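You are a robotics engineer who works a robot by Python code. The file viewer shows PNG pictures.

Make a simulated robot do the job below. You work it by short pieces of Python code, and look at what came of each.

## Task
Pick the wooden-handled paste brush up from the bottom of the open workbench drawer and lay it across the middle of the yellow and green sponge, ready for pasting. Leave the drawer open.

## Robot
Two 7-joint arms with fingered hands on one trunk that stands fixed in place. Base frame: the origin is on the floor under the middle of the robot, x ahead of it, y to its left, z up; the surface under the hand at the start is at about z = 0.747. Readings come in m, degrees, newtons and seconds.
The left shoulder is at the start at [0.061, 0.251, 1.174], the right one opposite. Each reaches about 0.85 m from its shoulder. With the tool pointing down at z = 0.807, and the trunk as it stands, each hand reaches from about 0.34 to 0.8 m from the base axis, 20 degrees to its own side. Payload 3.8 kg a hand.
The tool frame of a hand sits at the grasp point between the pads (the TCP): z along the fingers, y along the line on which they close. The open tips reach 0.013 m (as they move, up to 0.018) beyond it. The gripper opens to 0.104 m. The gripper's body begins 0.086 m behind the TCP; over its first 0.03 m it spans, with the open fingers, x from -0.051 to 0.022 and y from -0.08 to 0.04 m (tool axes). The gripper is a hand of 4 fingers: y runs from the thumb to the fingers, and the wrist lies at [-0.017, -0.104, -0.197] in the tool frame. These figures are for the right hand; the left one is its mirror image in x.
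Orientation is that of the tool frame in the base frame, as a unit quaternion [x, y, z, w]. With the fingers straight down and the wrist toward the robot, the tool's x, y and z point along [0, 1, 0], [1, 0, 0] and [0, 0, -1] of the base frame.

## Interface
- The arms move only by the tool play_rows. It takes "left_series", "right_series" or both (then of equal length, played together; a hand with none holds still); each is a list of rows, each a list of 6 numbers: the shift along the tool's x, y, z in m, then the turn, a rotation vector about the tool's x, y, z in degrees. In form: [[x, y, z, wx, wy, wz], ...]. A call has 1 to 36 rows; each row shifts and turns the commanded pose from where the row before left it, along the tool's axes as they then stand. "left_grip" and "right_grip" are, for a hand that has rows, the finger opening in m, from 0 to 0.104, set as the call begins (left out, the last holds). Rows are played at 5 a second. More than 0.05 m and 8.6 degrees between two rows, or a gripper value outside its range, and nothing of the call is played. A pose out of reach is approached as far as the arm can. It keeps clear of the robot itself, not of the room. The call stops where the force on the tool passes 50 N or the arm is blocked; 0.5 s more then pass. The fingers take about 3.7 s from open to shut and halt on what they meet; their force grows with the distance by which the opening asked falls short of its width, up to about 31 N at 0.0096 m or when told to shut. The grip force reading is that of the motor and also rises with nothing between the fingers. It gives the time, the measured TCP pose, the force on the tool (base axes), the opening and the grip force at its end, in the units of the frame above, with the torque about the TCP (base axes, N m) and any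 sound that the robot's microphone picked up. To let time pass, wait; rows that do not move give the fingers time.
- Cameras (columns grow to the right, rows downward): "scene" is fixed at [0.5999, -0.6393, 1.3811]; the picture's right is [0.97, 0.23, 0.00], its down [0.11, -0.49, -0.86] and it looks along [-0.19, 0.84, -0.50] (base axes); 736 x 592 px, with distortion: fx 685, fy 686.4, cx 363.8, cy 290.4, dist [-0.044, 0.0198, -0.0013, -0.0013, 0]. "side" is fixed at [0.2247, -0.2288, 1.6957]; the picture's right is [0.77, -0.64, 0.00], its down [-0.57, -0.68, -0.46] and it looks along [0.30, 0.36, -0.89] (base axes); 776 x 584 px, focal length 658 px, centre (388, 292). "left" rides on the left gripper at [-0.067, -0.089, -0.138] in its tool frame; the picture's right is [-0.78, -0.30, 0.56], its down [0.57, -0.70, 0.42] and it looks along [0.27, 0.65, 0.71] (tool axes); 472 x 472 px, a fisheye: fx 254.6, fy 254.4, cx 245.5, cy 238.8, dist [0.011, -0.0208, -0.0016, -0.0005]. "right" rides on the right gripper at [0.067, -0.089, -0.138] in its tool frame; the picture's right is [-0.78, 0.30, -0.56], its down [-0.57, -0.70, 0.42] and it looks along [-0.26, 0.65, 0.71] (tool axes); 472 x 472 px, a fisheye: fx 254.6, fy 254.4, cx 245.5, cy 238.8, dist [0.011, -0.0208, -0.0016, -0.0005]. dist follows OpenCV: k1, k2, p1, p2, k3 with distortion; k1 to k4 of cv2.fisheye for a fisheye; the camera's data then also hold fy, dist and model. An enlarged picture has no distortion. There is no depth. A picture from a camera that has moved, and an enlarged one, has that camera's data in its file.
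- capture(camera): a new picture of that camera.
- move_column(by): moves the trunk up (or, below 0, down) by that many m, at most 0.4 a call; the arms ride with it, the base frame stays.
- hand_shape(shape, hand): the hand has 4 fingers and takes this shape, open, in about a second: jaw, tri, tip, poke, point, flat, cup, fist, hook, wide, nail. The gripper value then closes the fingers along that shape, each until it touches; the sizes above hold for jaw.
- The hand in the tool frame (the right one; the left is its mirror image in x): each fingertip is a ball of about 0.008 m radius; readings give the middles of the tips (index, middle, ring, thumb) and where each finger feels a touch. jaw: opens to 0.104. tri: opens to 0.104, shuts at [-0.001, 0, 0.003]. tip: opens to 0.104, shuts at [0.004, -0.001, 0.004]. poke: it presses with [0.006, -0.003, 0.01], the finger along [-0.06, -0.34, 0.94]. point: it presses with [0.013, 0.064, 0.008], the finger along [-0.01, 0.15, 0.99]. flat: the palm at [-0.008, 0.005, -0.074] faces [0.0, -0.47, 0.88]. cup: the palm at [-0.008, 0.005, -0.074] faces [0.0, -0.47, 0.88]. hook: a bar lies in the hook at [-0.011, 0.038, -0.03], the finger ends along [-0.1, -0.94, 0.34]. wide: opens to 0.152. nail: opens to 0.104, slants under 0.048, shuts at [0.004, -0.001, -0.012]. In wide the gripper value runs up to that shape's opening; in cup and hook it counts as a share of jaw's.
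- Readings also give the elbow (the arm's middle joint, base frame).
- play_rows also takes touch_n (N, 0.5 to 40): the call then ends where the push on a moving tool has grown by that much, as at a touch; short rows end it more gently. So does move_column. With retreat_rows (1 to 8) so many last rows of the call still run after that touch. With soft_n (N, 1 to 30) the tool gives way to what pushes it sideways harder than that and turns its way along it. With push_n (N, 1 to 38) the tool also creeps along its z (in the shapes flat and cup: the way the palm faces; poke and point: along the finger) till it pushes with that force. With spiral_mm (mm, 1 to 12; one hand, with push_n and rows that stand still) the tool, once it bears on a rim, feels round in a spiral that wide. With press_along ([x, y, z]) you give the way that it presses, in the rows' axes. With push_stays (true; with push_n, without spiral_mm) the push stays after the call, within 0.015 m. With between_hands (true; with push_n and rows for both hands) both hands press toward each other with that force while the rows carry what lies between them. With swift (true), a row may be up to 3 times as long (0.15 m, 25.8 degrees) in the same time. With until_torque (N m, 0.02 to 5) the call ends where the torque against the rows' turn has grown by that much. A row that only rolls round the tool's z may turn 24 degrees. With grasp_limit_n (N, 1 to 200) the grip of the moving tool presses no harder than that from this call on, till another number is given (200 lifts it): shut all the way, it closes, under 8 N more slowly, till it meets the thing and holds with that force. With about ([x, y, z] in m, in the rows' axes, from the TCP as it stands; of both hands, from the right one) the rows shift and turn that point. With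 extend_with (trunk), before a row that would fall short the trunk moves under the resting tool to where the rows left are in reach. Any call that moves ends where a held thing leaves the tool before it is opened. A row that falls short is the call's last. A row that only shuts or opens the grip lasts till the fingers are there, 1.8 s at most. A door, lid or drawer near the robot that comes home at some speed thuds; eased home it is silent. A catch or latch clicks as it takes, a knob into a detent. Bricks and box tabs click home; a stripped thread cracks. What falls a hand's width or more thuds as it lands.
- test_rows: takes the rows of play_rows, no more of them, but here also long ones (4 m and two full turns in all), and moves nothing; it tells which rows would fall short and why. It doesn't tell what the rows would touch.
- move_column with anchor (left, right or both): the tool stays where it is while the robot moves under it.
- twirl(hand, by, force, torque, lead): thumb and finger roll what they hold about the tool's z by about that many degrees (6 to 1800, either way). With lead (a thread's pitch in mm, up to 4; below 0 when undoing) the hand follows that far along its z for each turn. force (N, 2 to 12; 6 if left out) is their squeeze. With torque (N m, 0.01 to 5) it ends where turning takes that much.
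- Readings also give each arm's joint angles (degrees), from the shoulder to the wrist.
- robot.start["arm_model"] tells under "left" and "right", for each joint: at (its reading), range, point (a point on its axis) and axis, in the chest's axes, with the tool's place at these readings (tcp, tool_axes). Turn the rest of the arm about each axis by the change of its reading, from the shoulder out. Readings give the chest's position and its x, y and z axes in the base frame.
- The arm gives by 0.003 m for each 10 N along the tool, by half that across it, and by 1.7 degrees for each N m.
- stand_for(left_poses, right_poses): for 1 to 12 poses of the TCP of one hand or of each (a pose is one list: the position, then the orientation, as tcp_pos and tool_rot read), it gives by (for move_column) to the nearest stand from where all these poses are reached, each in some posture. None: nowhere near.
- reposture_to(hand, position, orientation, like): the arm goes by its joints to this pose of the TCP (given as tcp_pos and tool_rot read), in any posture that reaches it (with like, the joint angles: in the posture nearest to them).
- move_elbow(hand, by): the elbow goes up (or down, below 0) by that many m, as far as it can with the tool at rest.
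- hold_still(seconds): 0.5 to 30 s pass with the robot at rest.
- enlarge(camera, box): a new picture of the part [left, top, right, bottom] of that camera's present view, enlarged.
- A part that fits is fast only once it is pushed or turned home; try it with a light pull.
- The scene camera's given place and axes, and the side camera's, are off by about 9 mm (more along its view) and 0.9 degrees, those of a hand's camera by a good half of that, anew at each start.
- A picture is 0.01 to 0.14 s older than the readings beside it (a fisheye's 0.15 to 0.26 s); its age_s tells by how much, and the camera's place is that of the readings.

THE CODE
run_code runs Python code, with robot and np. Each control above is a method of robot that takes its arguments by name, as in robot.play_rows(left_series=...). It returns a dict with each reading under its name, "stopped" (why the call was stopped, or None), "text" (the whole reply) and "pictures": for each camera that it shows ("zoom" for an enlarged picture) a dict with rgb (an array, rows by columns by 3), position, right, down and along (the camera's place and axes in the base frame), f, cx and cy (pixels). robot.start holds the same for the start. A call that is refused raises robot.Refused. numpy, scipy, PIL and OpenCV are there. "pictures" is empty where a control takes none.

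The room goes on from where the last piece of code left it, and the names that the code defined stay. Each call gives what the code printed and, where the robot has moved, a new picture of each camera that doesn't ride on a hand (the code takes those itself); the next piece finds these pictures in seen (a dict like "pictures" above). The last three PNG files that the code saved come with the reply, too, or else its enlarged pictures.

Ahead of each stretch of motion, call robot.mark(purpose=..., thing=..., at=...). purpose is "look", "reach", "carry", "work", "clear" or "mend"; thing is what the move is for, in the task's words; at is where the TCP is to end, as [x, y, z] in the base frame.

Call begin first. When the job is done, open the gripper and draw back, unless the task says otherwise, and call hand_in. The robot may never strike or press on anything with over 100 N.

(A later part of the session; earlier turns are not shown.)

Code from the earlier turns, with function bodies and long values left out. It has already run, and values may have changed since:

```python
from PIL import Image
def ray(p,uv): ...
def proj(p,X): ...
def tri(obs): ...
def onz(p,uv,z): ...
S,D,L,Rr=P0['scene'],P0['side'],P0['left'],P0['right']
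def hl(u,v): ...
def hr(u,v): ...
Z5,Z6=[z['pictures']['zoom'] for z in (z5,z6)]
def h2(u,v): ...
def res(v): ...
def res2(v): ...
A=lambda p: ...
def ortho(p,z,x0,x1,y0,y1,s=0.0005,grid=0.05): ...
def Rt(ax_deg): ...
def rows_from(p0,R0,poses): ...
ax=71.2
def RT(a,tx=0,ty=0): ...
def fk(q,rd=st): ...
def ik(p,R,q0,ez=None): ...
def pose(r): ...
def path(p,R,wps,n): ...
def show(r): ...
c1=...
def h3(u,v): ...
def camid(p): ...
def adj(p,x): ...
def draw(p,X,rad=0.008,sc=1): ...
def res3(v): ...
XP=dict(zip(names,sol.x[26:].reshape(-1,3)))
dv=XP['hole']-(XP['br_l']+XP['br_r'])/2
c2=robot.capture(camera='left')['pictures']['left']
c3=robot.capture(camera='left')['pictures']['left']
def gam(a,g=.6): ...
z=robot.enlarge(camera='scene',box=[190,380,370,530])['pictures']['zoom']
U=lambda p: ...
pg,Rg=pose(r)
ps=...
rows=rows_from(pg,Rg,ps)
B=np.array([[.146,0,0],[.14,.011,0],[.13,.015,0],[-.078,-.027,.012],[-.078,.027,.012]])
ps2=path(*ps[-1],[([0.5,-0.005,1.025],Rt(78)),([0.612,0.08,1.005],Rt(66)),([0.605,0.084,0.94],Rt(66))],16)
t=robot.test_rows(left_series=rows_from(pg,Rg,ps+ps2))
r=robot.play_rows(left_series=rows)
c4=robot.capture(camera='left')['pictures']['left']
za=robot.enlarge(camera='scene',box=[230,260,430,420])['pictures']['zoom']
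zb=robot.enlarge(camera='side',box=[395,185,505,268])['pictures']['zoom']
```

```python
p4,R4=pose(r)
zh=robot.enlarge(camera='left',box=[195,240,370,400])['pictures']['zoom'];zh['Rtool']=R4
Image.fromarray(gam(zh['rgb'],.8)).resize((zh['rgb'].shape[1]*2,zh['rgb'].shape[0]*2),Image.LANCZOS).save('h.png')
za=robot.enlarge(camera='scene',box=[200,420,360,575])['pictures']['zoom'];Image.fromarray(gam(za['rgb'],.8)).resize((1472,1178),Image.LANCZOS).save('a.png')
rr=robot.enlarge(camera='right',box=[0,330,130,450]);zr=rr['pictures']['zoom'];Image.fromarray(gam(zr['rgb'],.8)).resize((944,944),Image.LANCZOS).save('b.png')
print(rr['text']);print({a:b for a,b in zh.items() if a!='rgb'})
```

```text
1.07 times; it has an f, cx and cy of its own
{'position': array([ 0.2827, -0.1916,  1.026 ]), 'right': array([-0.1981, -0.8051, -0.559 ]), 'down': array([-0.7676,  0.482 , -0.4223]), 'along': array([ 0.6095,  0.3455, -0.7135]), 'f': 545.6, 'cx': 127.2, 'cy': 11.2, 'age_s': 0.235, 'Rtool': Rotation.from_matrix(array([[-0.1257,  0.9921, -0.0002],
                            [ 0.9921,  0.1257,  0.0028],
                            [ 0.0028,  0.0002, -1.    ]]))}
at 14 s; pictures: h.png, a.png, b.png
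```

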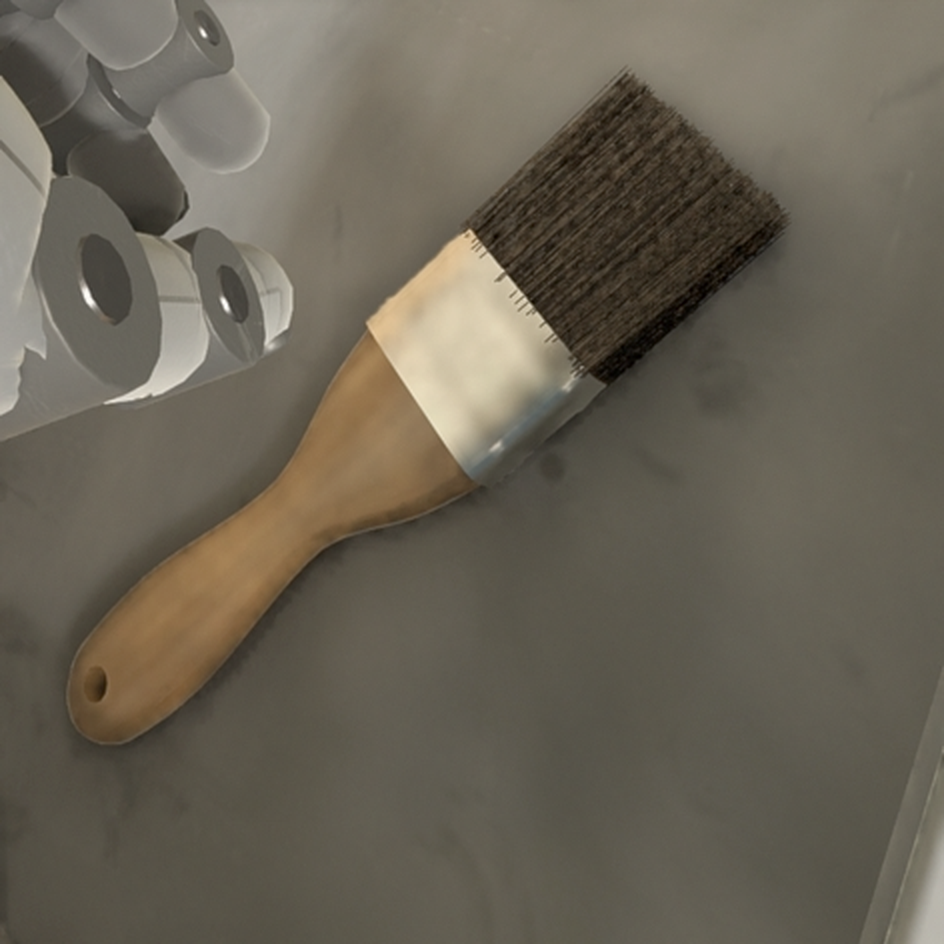

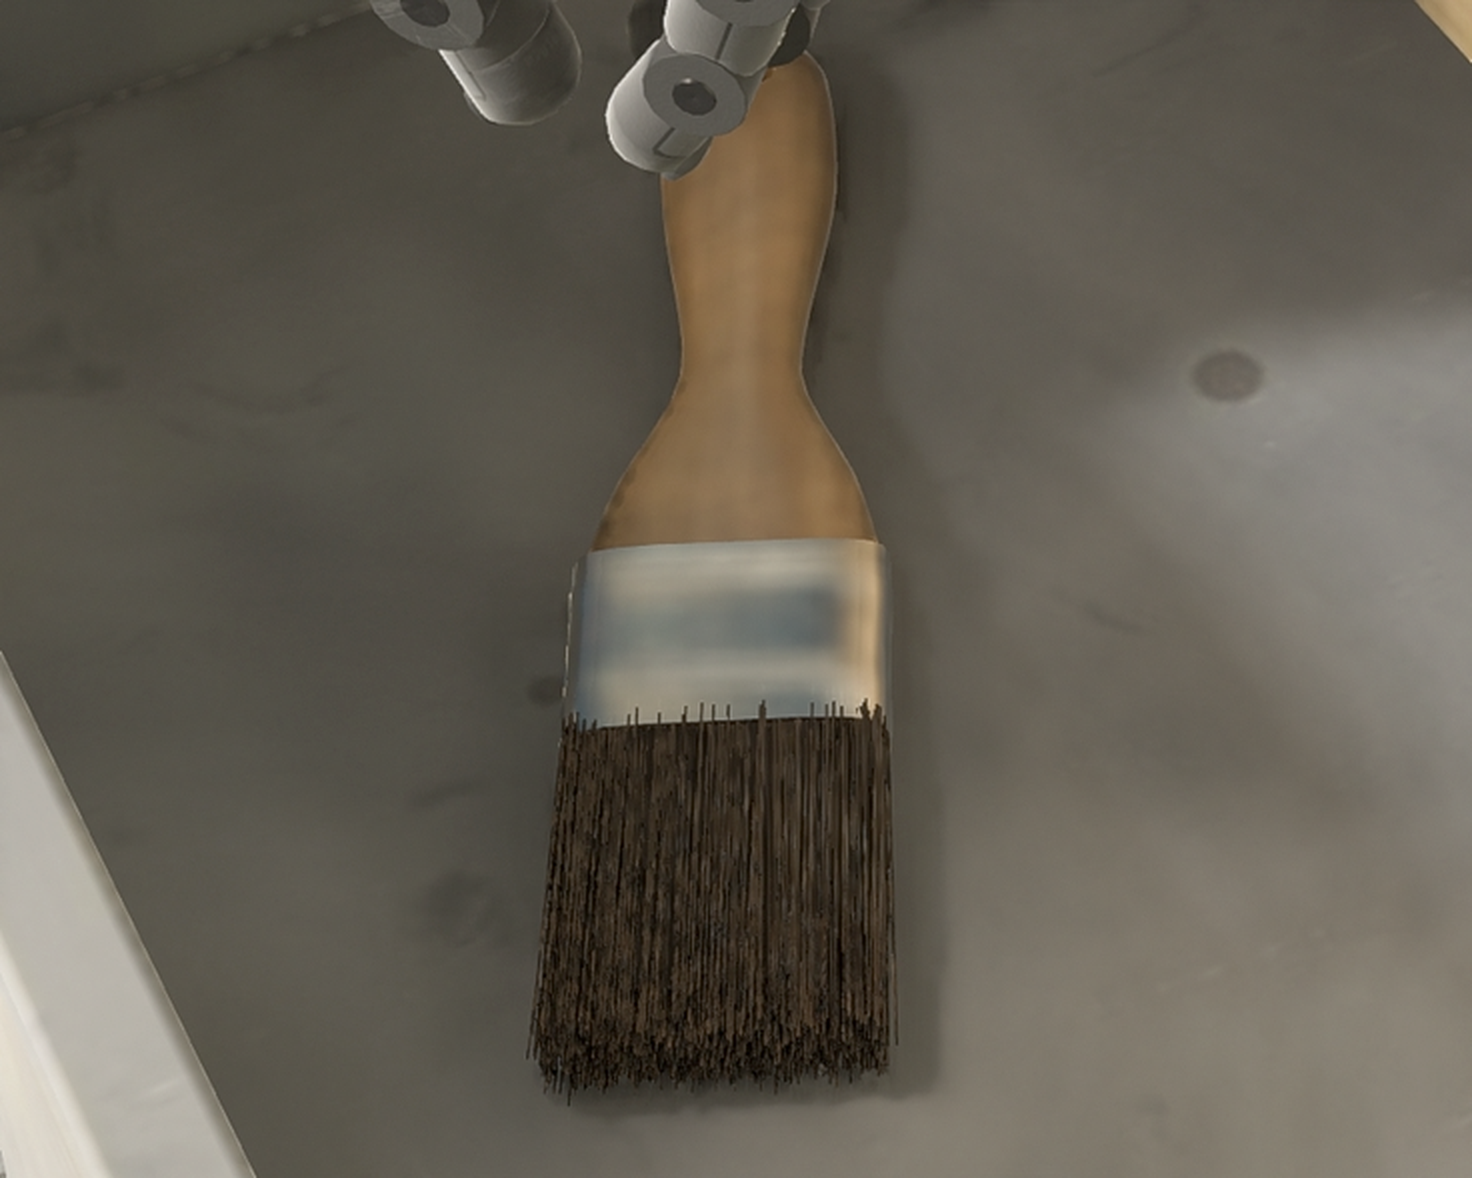

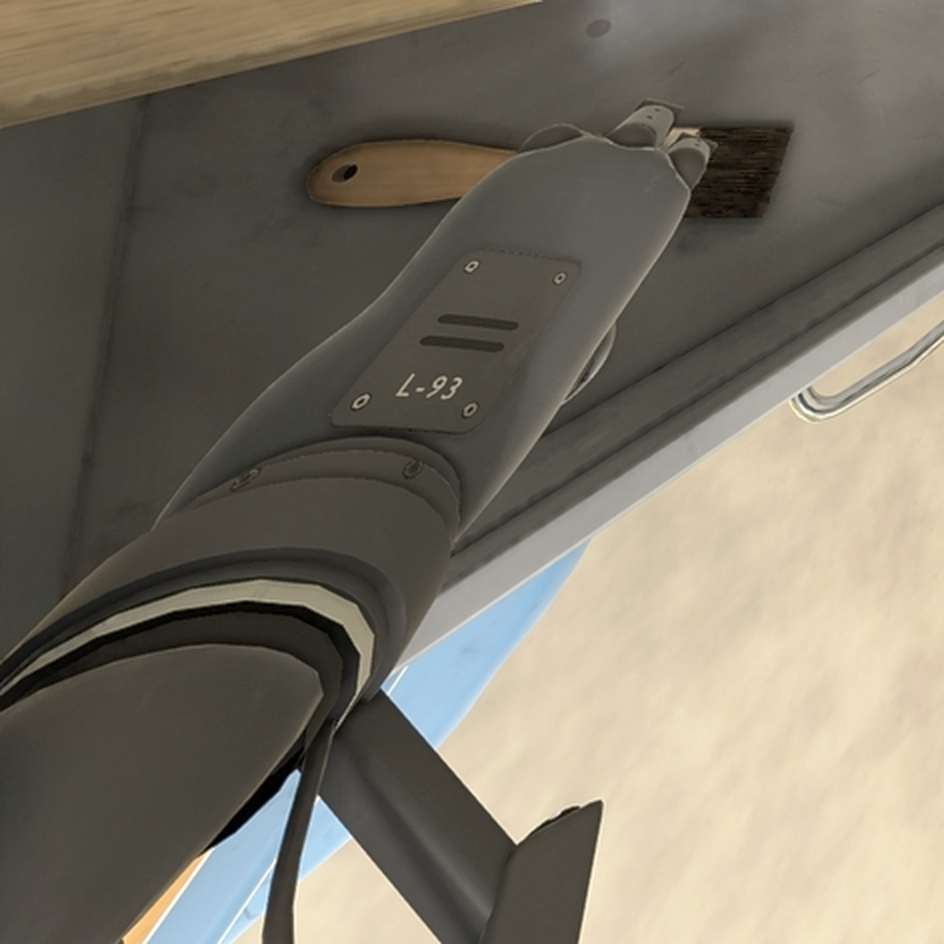

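```python
ah,aa,ar=A(zh),A(za),A(zr)
N={'hole':[(ah,h2(95,684)),(ar,h2(345,174))],
'fer_hl':[(ah,h2(468,474)),(aa,h2(584,553))],
'fer_hr':[(ah,h2(367,323)),(aa,h2(879,541))],
'fer_bl':[(ah,h2(583,371)),(aa,h2(574,727))],
'fer_br':[(ah,h2(469,228)),(aa,h2(882,716))],
'neck':[(ah,h2(296,510)),(aa,h2(742,368))],
'brend':[(ah,h2(706,138)),(aa,h2(712,1035))]}
NP={}
for k,o in N.items():
    NP[k],er=tri(o);print(k,NP[k],er,onz(*o[0],.761),onz(*o[1],.761))
for k,u in {'dspot2':(796,668),'dspot4':(776,609)}.items(): print(k,XP[k],onz(A(c4),h3(*u),.747))
print('dspot',XP['dspot'],onz(aa,h2(1228,375),.747))
for v,(a,b) in {180:(662,836),260:(671,822),370:(682,802),460:(637,848),535:(597,872),640:(566,891)}.items():
    pa,pb=onz(aa,h2(a,v),.755),onz(aa,h2(b,v),.755);print(v,(pa+pb)/2,np.linalg.norm(pa-pb))
dv=NP['hole']-NP['brend'];ax2=np.degrees(np.arctan2(dv[1],dv[0]));print(ax2)
Image.fromarray(np.hstack([ortho(ah,.757,.27,.45,-.21,.05,s=.0003),ortho(aa,.757,.27,.45,-.21,.05,s=.0003)])).save('o1.png')
```

```text
Traceback (most recent call last):
  File "code22", line 2, in <module>
    ah,aa,ar=A(zh),A(za),A(zr)
                         ~^^^^
  File "code6", line 9, in <lambda>
    A=lambda p: adj(p,C[camid(p)])
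                ~~~^^^^^^^^^^^^^^^
  File "code11", line 13, in adj
    q=dict(p);R=Rot.from_rotvec(x[3:]).as_matrix()
                ~~~~~~~~~~~~~~~^^^^^^^
ValueError: Expected `rot_vec` to have shape (3,) or (N, 3), got (0, 4, 6)
at 14 s; pictures: none, as the robot has not moved
```

```python
def camid(p):
    if 'Rtool' in p: return 2
    return [0,1,3][int(np.argmin([np.linalg.norm(p['position']-q['position']) for q in (S,D,Rr)]))]
ah,aa,ar=A(zh),A(za),A(zr)
N={'hole':[(ah,h2(95,684)),(ar,h2(345,174))],
'fer_hl':[(ah,h2(468,474)),(aa,h2(584,553))],
'fer_hr':[(ah,h2(367,323)),(aa,h2(879,541))],
'fer_bl':[(ah,h2(583,371)),(aa,h2(574,727))],
'fer_br':[(ah,h2(469,228)),(aa,h2(882,716))],
'neck':[(ah,h2(296,510)),(aa,h2(742,368))],
'brend':[(ah,h2(706,138)),(aa,h2(712,1035))]}
NP={}
for k,o in N.items():
    NP[k],er=tri(o);print(k,NP[k],er,onz(*o[0],.761),onz(*o[1],.761))
for k,u in {'dspot2':(796,668),'dspot4':(776,609)}.items(): print(k,XP[k],onz(A(c4),h3(*u),.747))
print('dspot',XP['dspot'],onz(aa,h2(1228,375),.747))
for v,(a,b) in {180:(662,836),260:(671,822),370:(682,802),460:(637,848),535:(597,872),640:(566,891)}.items():
    pa,pb=onz(aa,h2(a,v),.755),onz(aa,h2(b,v),.755);print(v,(pa+pb)/2,np.linalg.norm(pa-pb))
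dv=NP['hole']-NP['brend'];ax2=np.degrees(np.arctan2(dv[1],dv[0]));print(ax2)
Image.fromarray(np.hstack([ortho(ah,.757,.27,.45,-.21,.05,s=.0003),ortho(aa,.757,.27,.45,-.21,.05,s=.0003)])).save('o1.png')
```

```text
hole [0.3306 0.0194 0.7618] [0.0013, 0.0013] [0.3317 0.0192 0.761 ] [0.3293 0.0204 0.761 ]
fer_hl [ 0.3452 -0.0985  0.7652] [0.0008, 0.0008] [ 0.3457 -0.0976  0.761 ] [ 0.3437 -0.094   0.761 ]
fer_hr [ 0.3893 -0.0832  0.7627] [0.0012, 0.0012] [ 0.3893 -0.0836  0.761 ] [ 0.389  -0.0804  0.761 ]
fer_bl [ 0.3565 -0.1323  0.7653] [0.0009, 0.0009] [ 0.3571 -0.132   0.761 ] [ 0.3552 -0.1279  0.761 ]
fer_br [ 0.4009 -0.1177  0.7628] [0.0015, 0.0015] [ 0.4007 -0.1184  0.761 ] [ 0.4009 -0.1146  0.761 ]
neck [ 0.3538 -0.0489  0.7595] [0.001, 0.001] [ 0.3528 -0.0508  0.761 ] [ 0.3545 -0.0491  0.761 ]
brend [ 0.3953 -0.1792  0.7627] [0.0013, 0.0013] [ 0.3951 -0.1801  0.761 ] [ 0.3955 -0.1768  0.761 ]
dspot2 [ 0.5142 -0.1028  0.7476] [ 0.517  -0.1051  0.747 ]
dspot4 [ 0.5569 -0.1035  0.7477] [ 0.5589 -0.1056  0.747 ]
dspot [ 0.4307 -0.0186  0.7476] [ 0.4305 -0.0177  0.747 ]
180 [0.3378 0.0004 0.755 ] 0.030848680577298643
260 [ 0.3442 -0.0187  0.755 ] 0.026259322585451904
370 [ 0.3523 -0.0439  0.755 ] 0.020333946188668513
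460 [ 0.3593 -0.0634  0.755 ] 0.0350202630012542
535 [ 0.3637 -0.0793  0.755 ] 0.044874882164883174
640 [ 0.3703 -0.1006  0.755 ] 0.05181418990038993
108.06221742867535
at 14 s; pictures: o1.png
```

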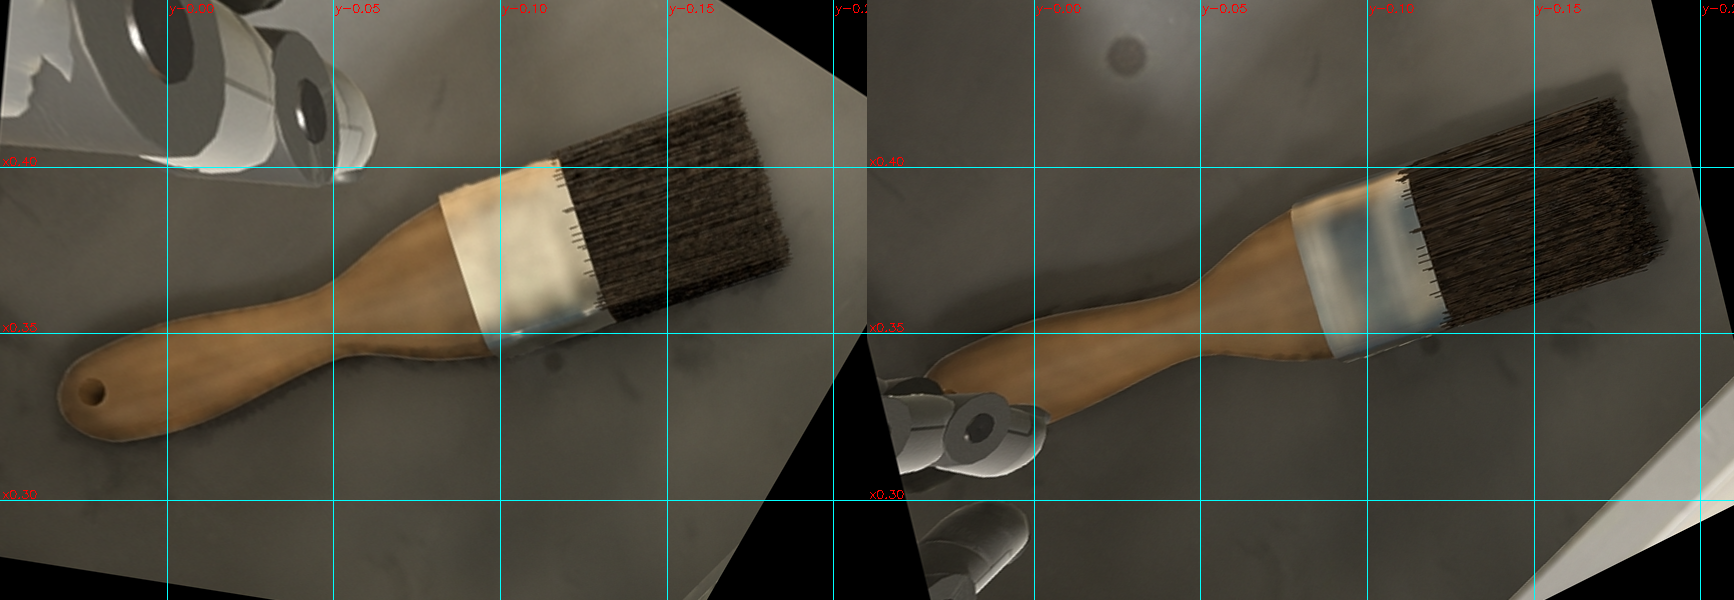

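```python
ax2=108.0;e2=np.array([np.cos(np.radians(ax2)),np.sin(np.radians(ax2))]);n2_=np.array([e2[1],-e2[0]])
fc2=np.array([0.3722,-0.106])
for s_,a_,off in[(0.066,108,0),(0.066,108,0.003),(0.066,104,0),(0.06,108,0),(0.03,108,0),(0.003,108,0)]:
    g2=fc2+s_*e2+off*n2_
    ps=path(p4,R4,[([g2[0]+.003,g2[1]-.008,0.815],Rt(a_-1)),([*g2,0.776],Rt(a_))],9)+[(np.r_[g2,.758],Rt(a_))]
    ps+=path(*ps[-1],[([g2[0]+.001,g2[1],0.78],Rt(a_)),([g2[0]+.008,g2[1]-.025,0.84],Rt(a_)),([g2[0]+.012,g2[1]-.025,0.93],Rt(a_-3)),([0.40,-0.04,1.0],Rt(95)),([0.52,0.05,1.03],Rt(80)),([0.635,0.14,1.01],Rt(66)),([0.632,0.14,.94],Rt(66))],26)
    t=robot.test_rows(left_series=rows_from(p4,R4,ps));print(s_,a_,off,g2,t['text'].split('\n')[0])
print('cam',np.r_[fc2+.066*e2,.759]+Rt(108).apply([-.067,-.089,-.138]))
```

```text
0.066 108 0 [ 0.3518 -0.0432] every row is in reach
0.066 108 0.003 [ 0.3547 -0.0423] every row is in reach
0.066 104 0 [ 0.3518 -0.0432] every row is in reach
0.06 108 0 [ 0.3537 -0.0489] every row is in reach
0.03 108 0 [ 0.3629 -0.0775] every row is in reach
0.003 108 0 [ 0.3713 -0.1031] every row is in reach
cam [ 0.2879 -0.1345  0.897 ]
at 14 s; pictures: scene, side
```

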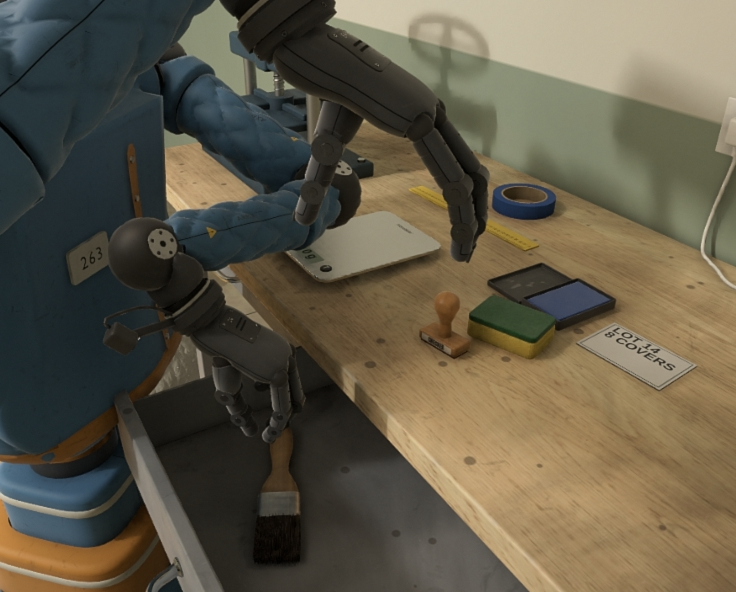

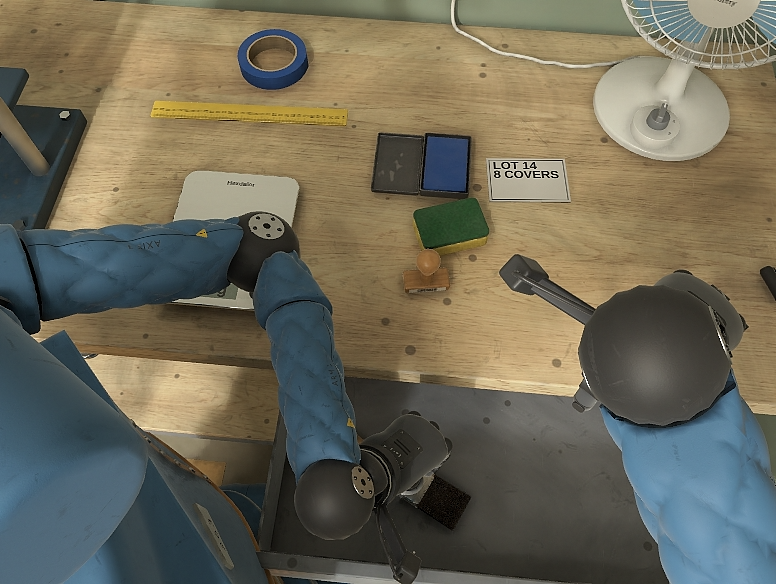

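```python
g2=fc2+0.066*e2+0.001*n2_
ps=path(p4,R4,[([g2[0]+.003,g2[1]-.010,0.815],Rt(107)),([*g2,0.778],Rt(108))],9)
q=np.array(r['left_joint angles']);a,B_,J=fk(q);offp=p4-a;print(offp,J[3])
for p,R in ps+[(np.r_[g2,.759],Rt(108))]:
    q=ik(p-offp,R,q)
ez=fk(q)[2][3];print(q,ez)
if ez[2]>0.985:
    robot.mark(purpose='mend',thing='wooden-handled paste brush',at=[float(g2[0]),float(g2[1]),0.759])
    r=robot.play_rows(left_series=rows_from(p4,R4,ps),left_grip=0.046);show(r);cmd=ps[-1]
    c5=robot.enlarge(camera='left',box=[130,170,380,400])['pictures']['zoom'];c5['Rtool']=pose(r)[1]
    Image.fromarray(gam(c5['rgb'],.8)).resize((944,944),Image.LANCZOS).save('h.png')
    za=robot.enlarge(camera='scene',box=[200,400,360,575])['pictures']['zoom'];Image.fromarray(gam(za['rgb'],.8)).save('a.png')
```

```text
[ 0.0076 -0.0052 -0.0042] [0.3499 0.1739 1.0499]
[  67.1638    0.3782 -108.1286  107.8291   28.5818 -108.1309  129.1931] [0.3383 0.2243 1.0094]
stopped None
t: 16.2
left_tcp_pos: [0.353, -0.0429, 0.7794]
left_tool_rot: [0.587, 0.81, 0.002, 0.0]
left_ft_force: [0.5, 0.0, 0.5]
left_moment: [0.01, 0.02, 0.0]
left_width: 0.0431
left_finger_force: 0.0
left_shape: tri
left_fingertips: [[-0.0106, 0.0305, 0.0046], [0.0109, 0.0301, 0.0038], [0.0292, -0.0073, -0.0542], [-0.0005, -0.0319, 0.0028]]
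left_joint angles: [65.7, 1.2, -104.2, 110.1, 26.7, -111.9, 126.4]
left_elbow: [0.3348, 0.2294, 1.0042]
left joints allow a turn about the tool's z of: [120.0, -50.0]
trunk travel left (down, up): [-0.326, 0.43]
chest position: [0.0497, -0.0065, 1.1768]
chest axes: [[0.9931, 0.0007, -0.1169], [0.0, 1.0, 0.0056], [0.1169, -0.0056, 0.9931]]
at 16 s; pictures: scene, side, h.png, a.png
```

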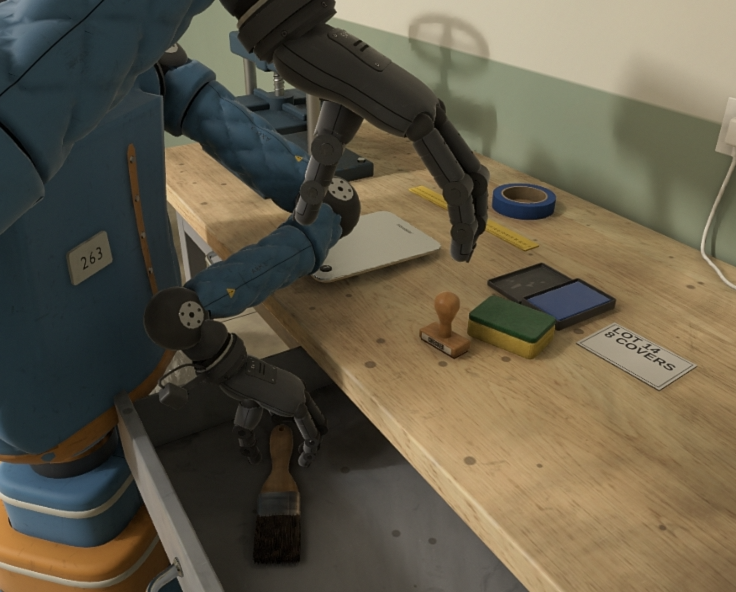

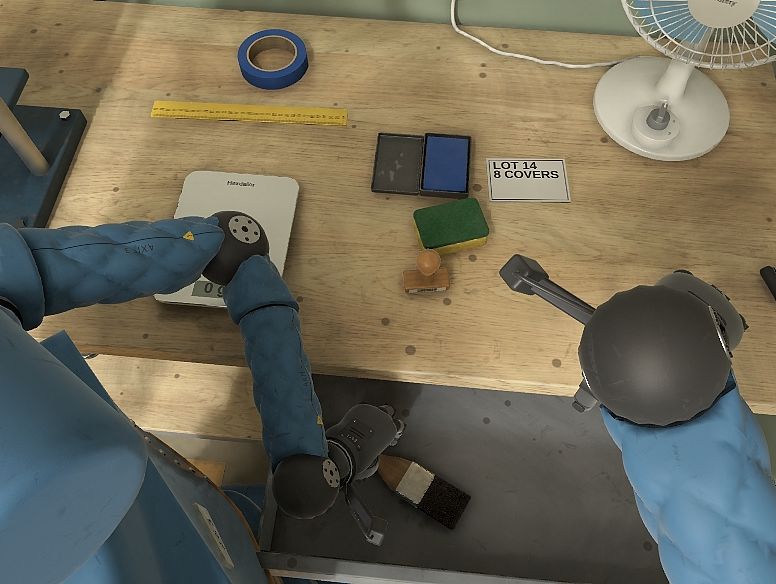

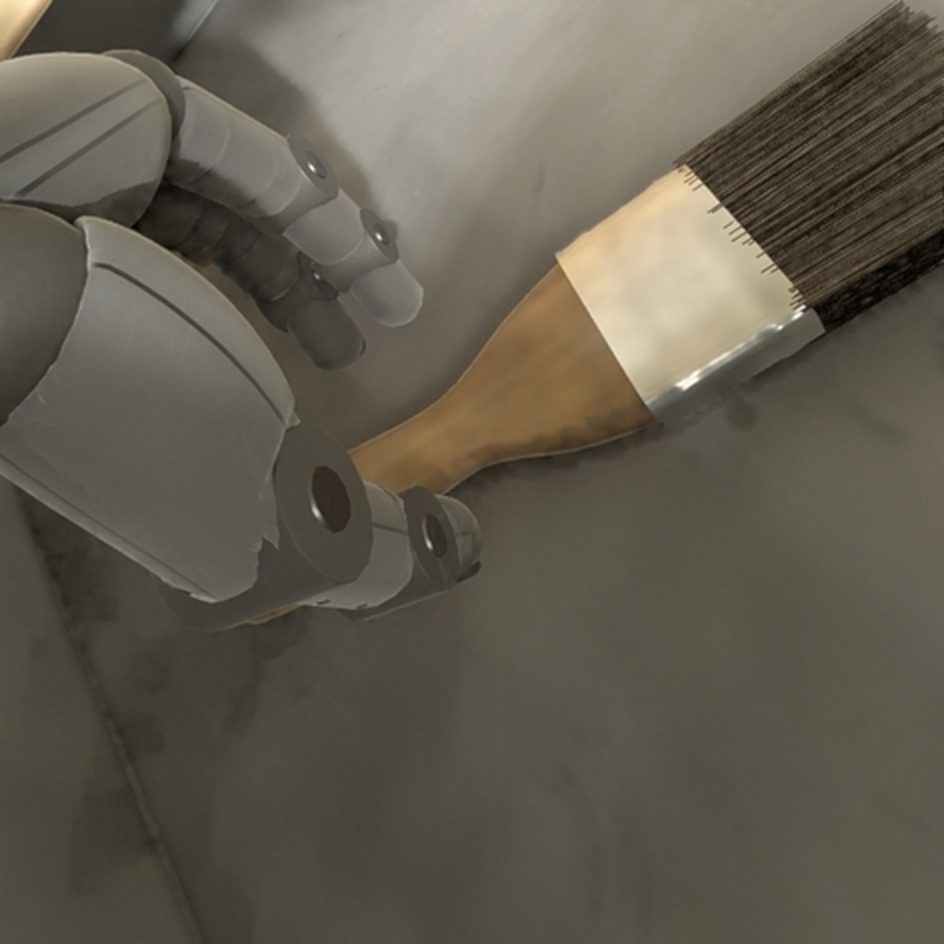

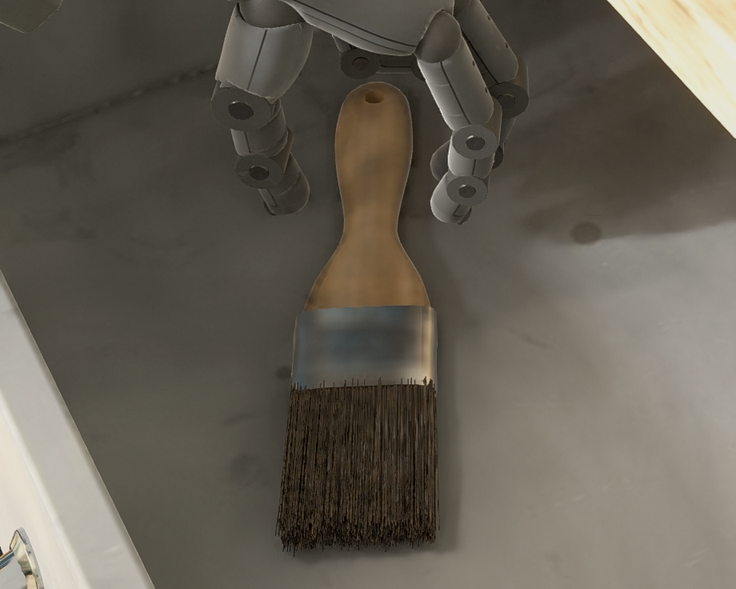

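```python
p5,R5=pose(r)
nk=R5.inv().apply(onz(A(c5),h2(458,432),.755)-p5);print('neck in tool',nk)
fh=R5.inv().apply((onz(A(c5),h2(557,257),.762)+onz(A(c5),h2(645,405),.762))/2-p5);print('ferrule edge in tool',fh)
rows=[[0,0,0.005,0,0,0]]*3+[[0,0,0.003,0,0,0],[0,0,0.002,0,0,0]]
robot.mark(purpose='mend',thing='wooden-handled paste brush',at=[float(g2[0]),float(g2[1]),0.759])
r=robot.play_rows(left_series=rows,touch_n=3);show(r)
if abs(nk[0])<0.012 and abs(nk[1])<0.006 and r['left_tcp_pos'][2]<0.761:
    r=robot.play_rows(left_series=[[0,0,0,0,0,0]],left_grip=0.0,grasp_limit_n=10);show(r)
def hand(fn='h.png',box=[130,150,400,400]):
    c=robot.enlarge(camera='left',box=box)['pictures']['zoom'];c['Rtool']=pose(r)[1]
    Image.fromarray(gam(c['rgb'],.8)).resize((944,944),Image.LANCZOS).save(fn);return c
c6=hand()
za=robot.enlarge(camera='scene',box=[200,400,360,575])['pictures']['zoom'];Image.fromarray(gam(za['rgb'],.8)).save('a.png')
```

```text
neck in tool [-0.0041 -0.0002  0.0244]
ferrule edge in tool [-0.048  -0.0012  0.0173]
stopped stopped in row 5 (left hand): the force on the tool changed by as much as was asked; the commanded pose now lies on the row's line, as far along as the tool got
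t: 18.2
left_tcp_pos: [0.3531, -0.0438, 0.7599]
left_tool_rot: [0.587, 0.81, 0.002, 0.0]
left_ft_force: [1.0, -0.4, -0.6]
left_moment: [-0.01, 0.02, 0.0]
left_width: 0.0457
left_finger_force: 0.0
left_shape: tri
left_fingertips: [[-0.0106, 0.0305, 0.0046], [0.0109, 0.0301, 0.0038], [0.0292, -0.0073, -0.0542], [0.0006, -0.0317, 0.0013]]
left_joint angles: [64.7, 1.0, -106.3, 107.7, 25.4, -109.3, 127.0]
left_elbow: [0.3303, 0.2252, 0.9982]
left joints allow a turn about the tool's z of: [120.0, -50.0]
trunk travel left (down, up): [-0.327, 0.429]
chest position: [0.0495, -0.0065, 1.1776]
chest axes: [[0.9932, 0.0007, -0.1163], [0.0, 1.0, 0.0056], [0.1163, -0.0056, 0.9932]]
stopped in row 5 (left hand): the force on the tool changed by as much as was asked; the commanded pose now lies on the row's line, as far along as the tool got
stopped None
t: 20.1
left_tcp_pos: [0.353, -0.0438, 0.7599]
left_tool_rot: [0.587, 0.81, 0.002, 0.0]
left_ft_force: [-0.7, 0.1, 0.5]
left_mean force: [0.17, 0.22, 0.21]
left_moment: [0.0, -0.01, 0.02]
left_width: 0.0167
left_finger_force: 9.7
left_shape: tri
left_fingertips: [[-0.0084, 0.0157, 0.0041], [0.011, 0.0139, 0.004], [0.029, -0.0064, -0.0598], [-0.0007, -0.0194, 0.0028]]
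left_touch: [[-0.0098, 0.0095, 0.0041], [0.0119, 0.0077, 0.0044], -, [0.0007, -0.014, 0.0033]]
left_joint angles: [64.7, 0.9, -106.3, 107.7, 25.4, -109.3, 127.0]
left_elbow: [0.3303, 0.2252, 0.9982]
left joints allow a turn about the tool's z of: [120.0, -50.0]
trunk travel left (down, up): [-0.327, 0.429]
chest position: [0.0495, -0.0065, 1.1776]
chest axes: [[0.9932, 0.0007, -0.1163], [0.0, 1.0, 0.0056], [0.1163, -0.0056, 0.9932]]
at 20 s; pictures: scene, side, h.png, a.png
```

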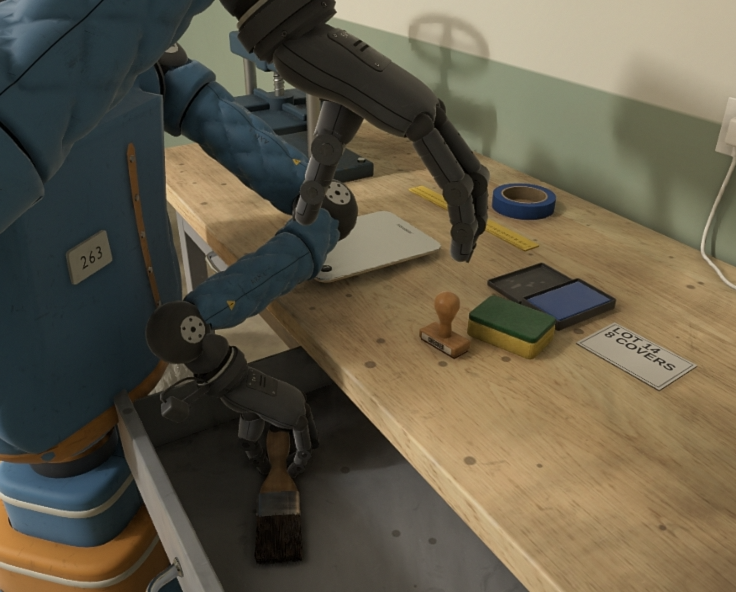

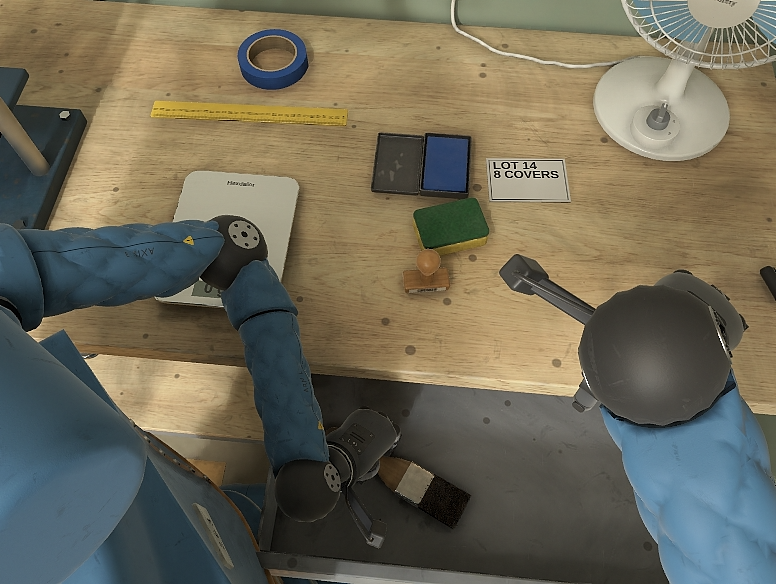

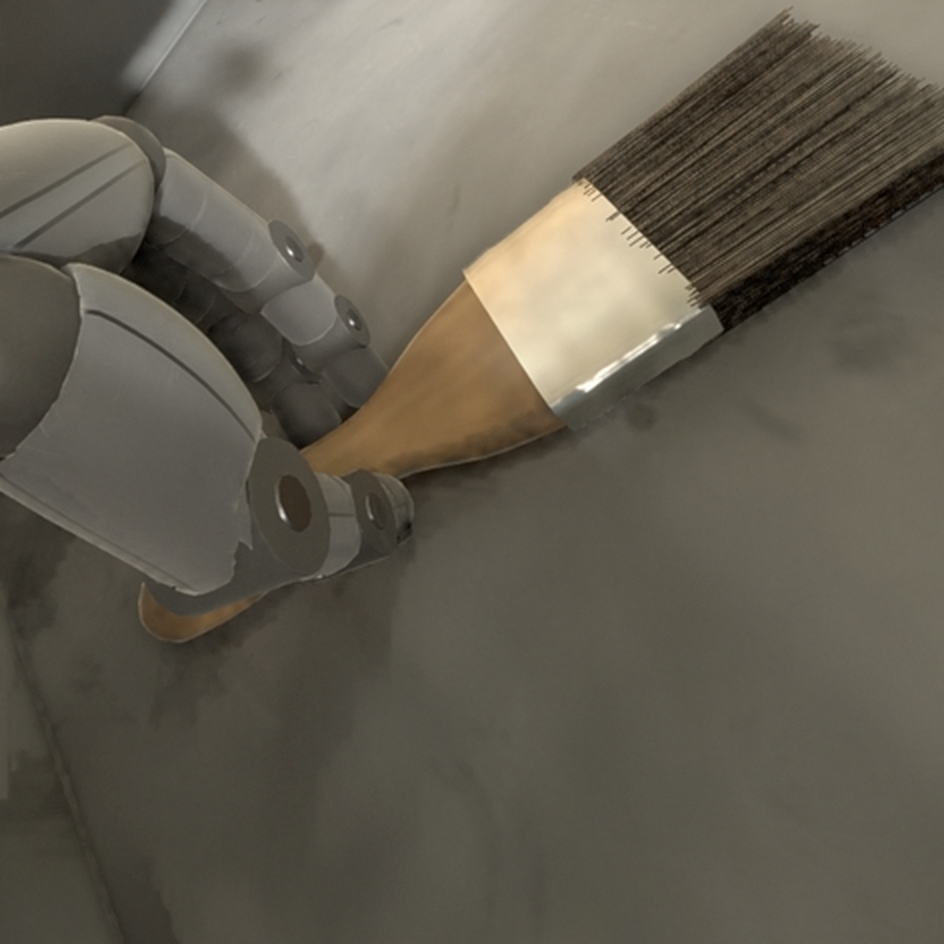

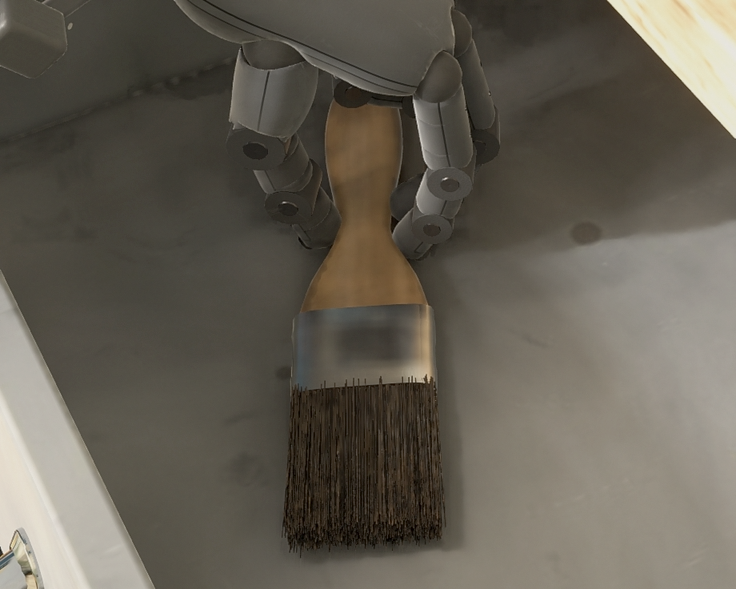

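```python
robot.mark(purpose='mend',thing='wooden-handled paste brush',at=[0.353,-0.0438,0.776])
r=robot.play_rows(left_series=[[0,0,-0.003,0,0,0],[0,0,-0.005,0,0,0],[0,0,-0.005,0,0,0],[0,0,-0.003,0,0,0]]);show(r)
c7=hand('h0.png')
r=robot.hold_still(seconds=1.5);show(r)
c8=hand('h.png')
za=robot.enlarge(camera='scene',box=[200,400,360,575])['pictures']['zoom'];Image.fromarray(gam(za['rgb'],.8)).save('a.png')
```

```text
stopped None
t: 21.2
left_tcp_pos: [0.3521, -0.0419, 0.7763]
left_tool_rot: [0.587, 0.81, 0.002, 0.0]
left_ft_force: [0.4, -0.2, -0.6]
left_moment: [0.02, 0.04, -0.01]
left_width: 0.0164
left_finger_force: 9.8
left_shape: tri
left_fingertips: [[-0.0084, 0.0157, 0.0041], [0.011, 0.0139, 0.004], [0.0305, -0.005, -0.064], [-0.0007, -0.0194, 0.0028]]
left_touch: [[-0.0101, 0.0103, 0.0035], [0.0117, 0.008, 0.0043], -, [0.0005, -0.0136, 0.0037]]
left_joint angles: [65.6, 1.1, -104.7, 109.7, 26.5, -111.4, 126.5]
left_elbow: [0.3345, 0.2266, 1.0033]
left joints allow a turn about the tool's z of: [120.0, -50.0]
trunk travel left (down, up): [-0.327, 0.429]
chest position: [0.0496, -0.0066, 1.1776]
chest axes: [[0.9932, 0.0007, -0.1163], [0.0, 1.0, 0.0057], [0.1163, -0.0056, 0.9932]]
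stopped None
t: 22.7
left_tcp_pos: [0.3521, -0.0419, 0.776]
left_tool_rot: [0.587, 0.81, 0.002, 0.0]
left_ft_force: [0.4, -0.2, -0.3]
left_mean force: [-0.1, -0.04, -0.98]
left_moment: [0.04, -0.02, 0.0]
left_width: 0.0164
left_finger_force: 9.7
left_shape: tri
left_fingertips: [[-0.0084, 0.0157, 0.0041], [0.011, 0.0139, 0.004], [0.0305, -0.005, -0.064], [-0.0007, -0.0194, 0.0028]]
left_touch: [[-0.0097, 0.0114, 0.0037], [0.0126, 0.0077, 0.0029], -, [0.0011, -0.0136, 0.0029]]
left_joint angles: [65.6, 1.1, -104.7, 109.7, 26.5, -111.4, 126.5]
left_elbow: [0.3345, 0.2266, 1.0033]
trunk travel left (down, up): [-0.327, 0.429]
chest position: [0.0496, -0.0065, 1.1776]
chest axes: [[0.9932, 0.0007, -0.1163], [0.0, 1.0, 0.0056], [0.1163, -0.0056, 0.9932]]
at 23 s; pictures: scene, side, h0.png, h.png, a.png
```

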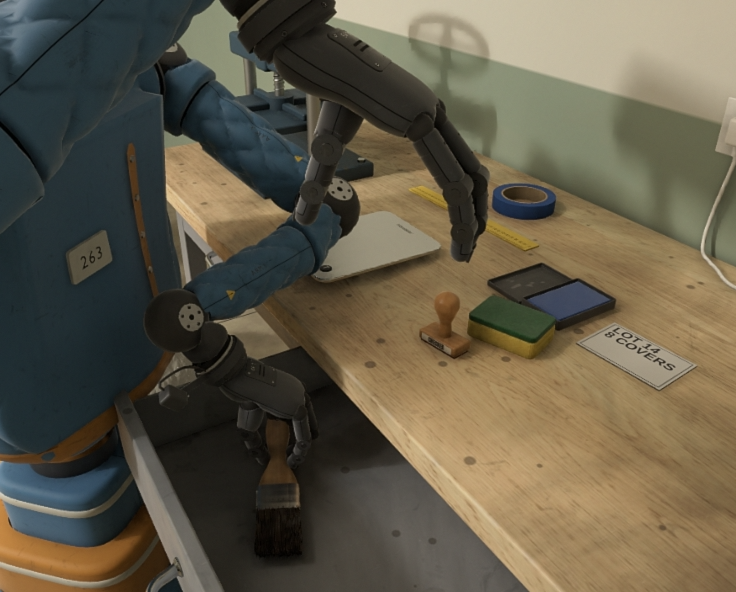

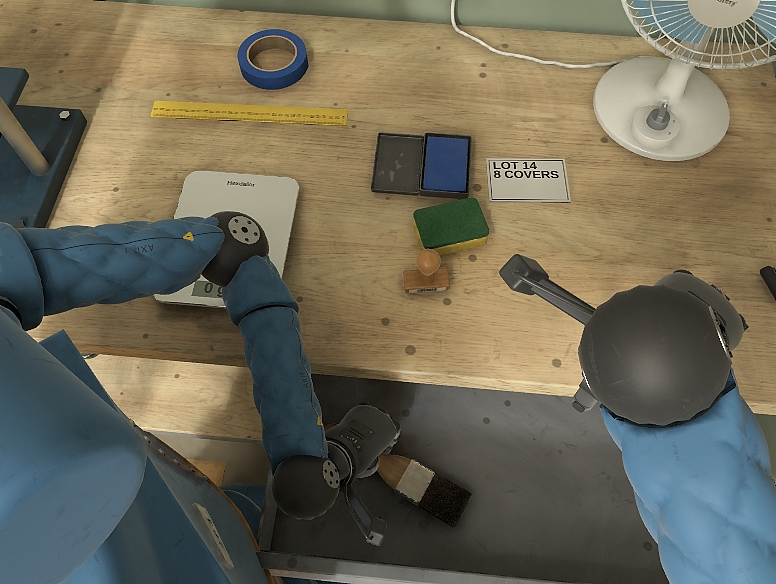

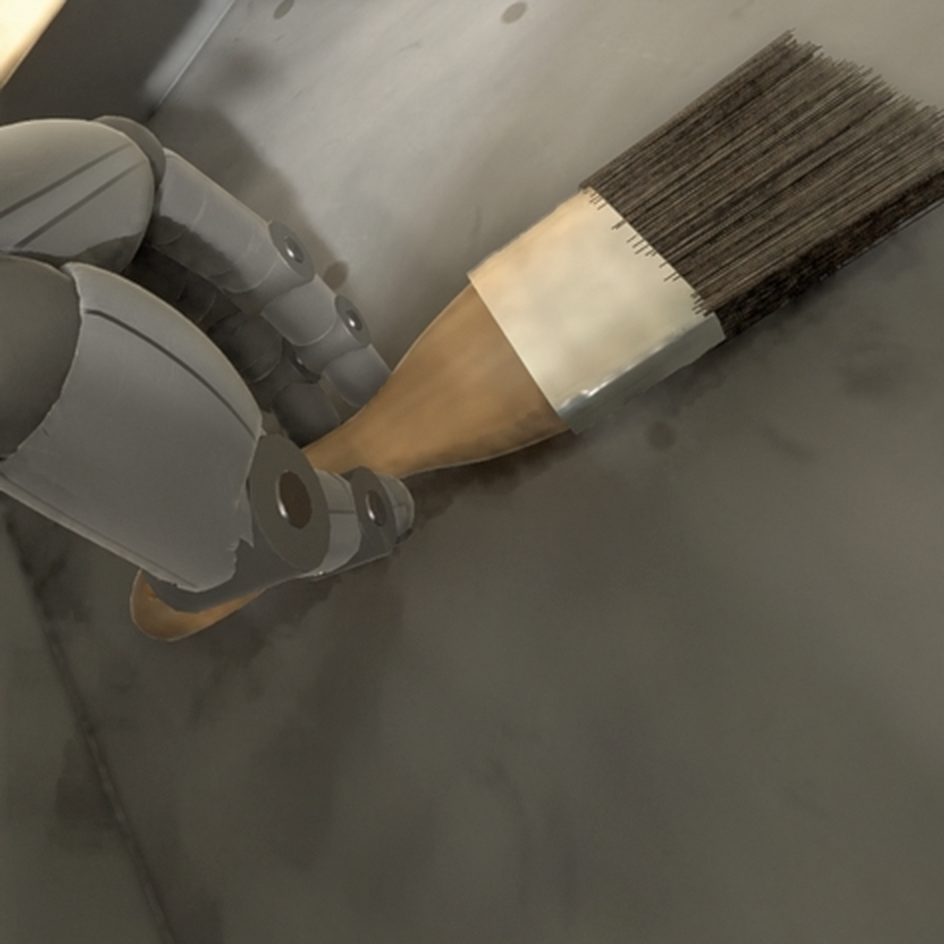

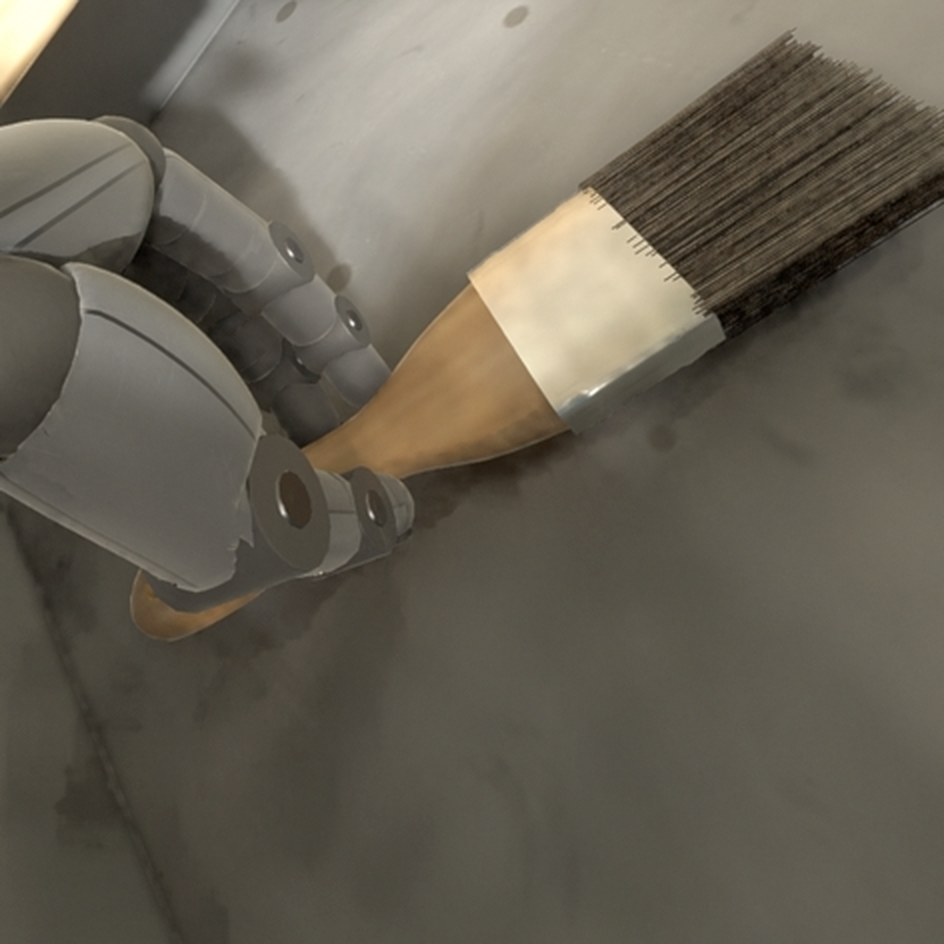

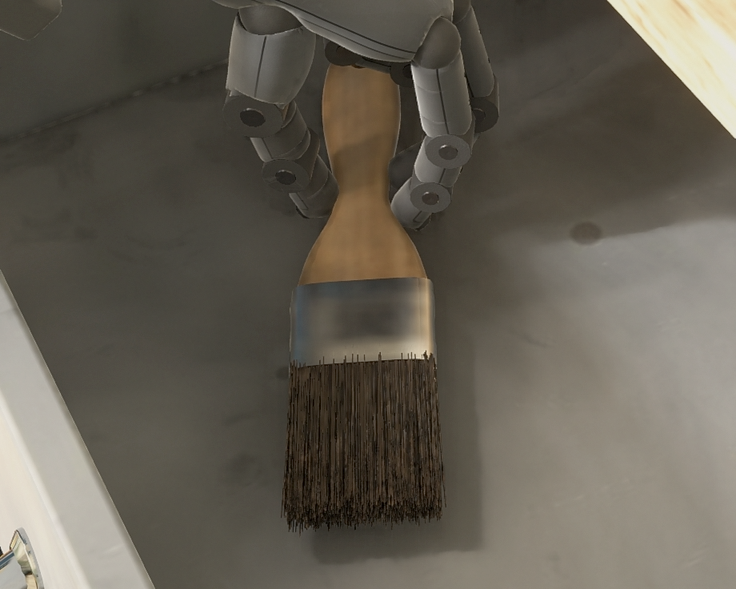

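```python
ab=A(zb);ZS=0.930
E=[[(150,176),(535,90)],[(583,110),(663,305)],[(640,349),(235,443)],[(200,418),(131,212)]]
Ls=[np.array([onz(ab,u,ZS-.001)[:2] for u in ed]) for ed in E]
def isect(a,b):
    t=np.linalg.solve(np.c_[a[1]-a[0],b[0]-b[1]],b[0]-a[0]);return a[0]+t[0]*(a[1]-a[0])
cor=np.array([isect(Ls[i],Ls[(i+1)%4]) for i in range(4)]);sc=cor.mean(0)
print(cor,sc,[np.degrees(np.arctan2(*(l[1]-l[0])[::-1])).round(1) for l in Ls],np.linalg.norm(cor-np.roll(cor,1,0),axis=1))
p8,R8=pose(r);a8,aa=A(c8),A(za)
H={'hl':[(a8,h2(558,415)),(aa,(296,285))],'hr':[(a8,h2(469,273)),(aa,(429,278))],'bl':[(a8,h2(705,314)),(aa,(293,366))],'br':[(a8,h2(586,185)),(aa,(432,359))]}
T={k:R8.inv().apply(tri(o)[0]-p8) for k,o in H.items()};print(T,[tri(o)[1] for o in H.values()])
mid=[R8.inv().apply(onz(aa,u,z)-p8) for u,z in[((361,110),.774),((363,195),.771),((363,330),.769),((365,515),.765)]];print(mid)
dv=mid[0]-mid[-1];print('yaw in tool',np.degrees(np.arctan2(dv[1],dv[0])))
print(robot.capture(camera='left')['text'])
```

```text
[[0.6727 0.1181]
 [0.6464 0.0599]
 [0.56   0.0997]
 [0.5871 0.1576]] [0.6165 0.1088] [np.float64(-24.8), np.float64(-114.4), np.float64(155.3), np.float64(64.9)] [0.0943 0.0638 0.0951 0.064 ]
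{'hl': array([-0.0494, -0.0248, -0.0006]), 'hr': array([-0.0483,  0.0227,  0.0012]), 'bl': array([-0.0847, -0.0235,  0.001 ]), 'br': array([-0.0841,  0.0241,  0.0028])} [[0.0004, 0.0004], [0.0005, 0.0005], [0.0003, 0.0003], [0.0, 0.0]]
[array([ 0.0448, -0.0042,  0.0021]), array([ 0.0004, -0.0024,  0.005 ]), array([-0.0651, -0.0006,  0.0068]), array([-0.1411,  0.002 ,  0.0107])]
yaw in tool -1.9130604027840332
taken
at 23 s; pictures: none, as the robot has not moved
```

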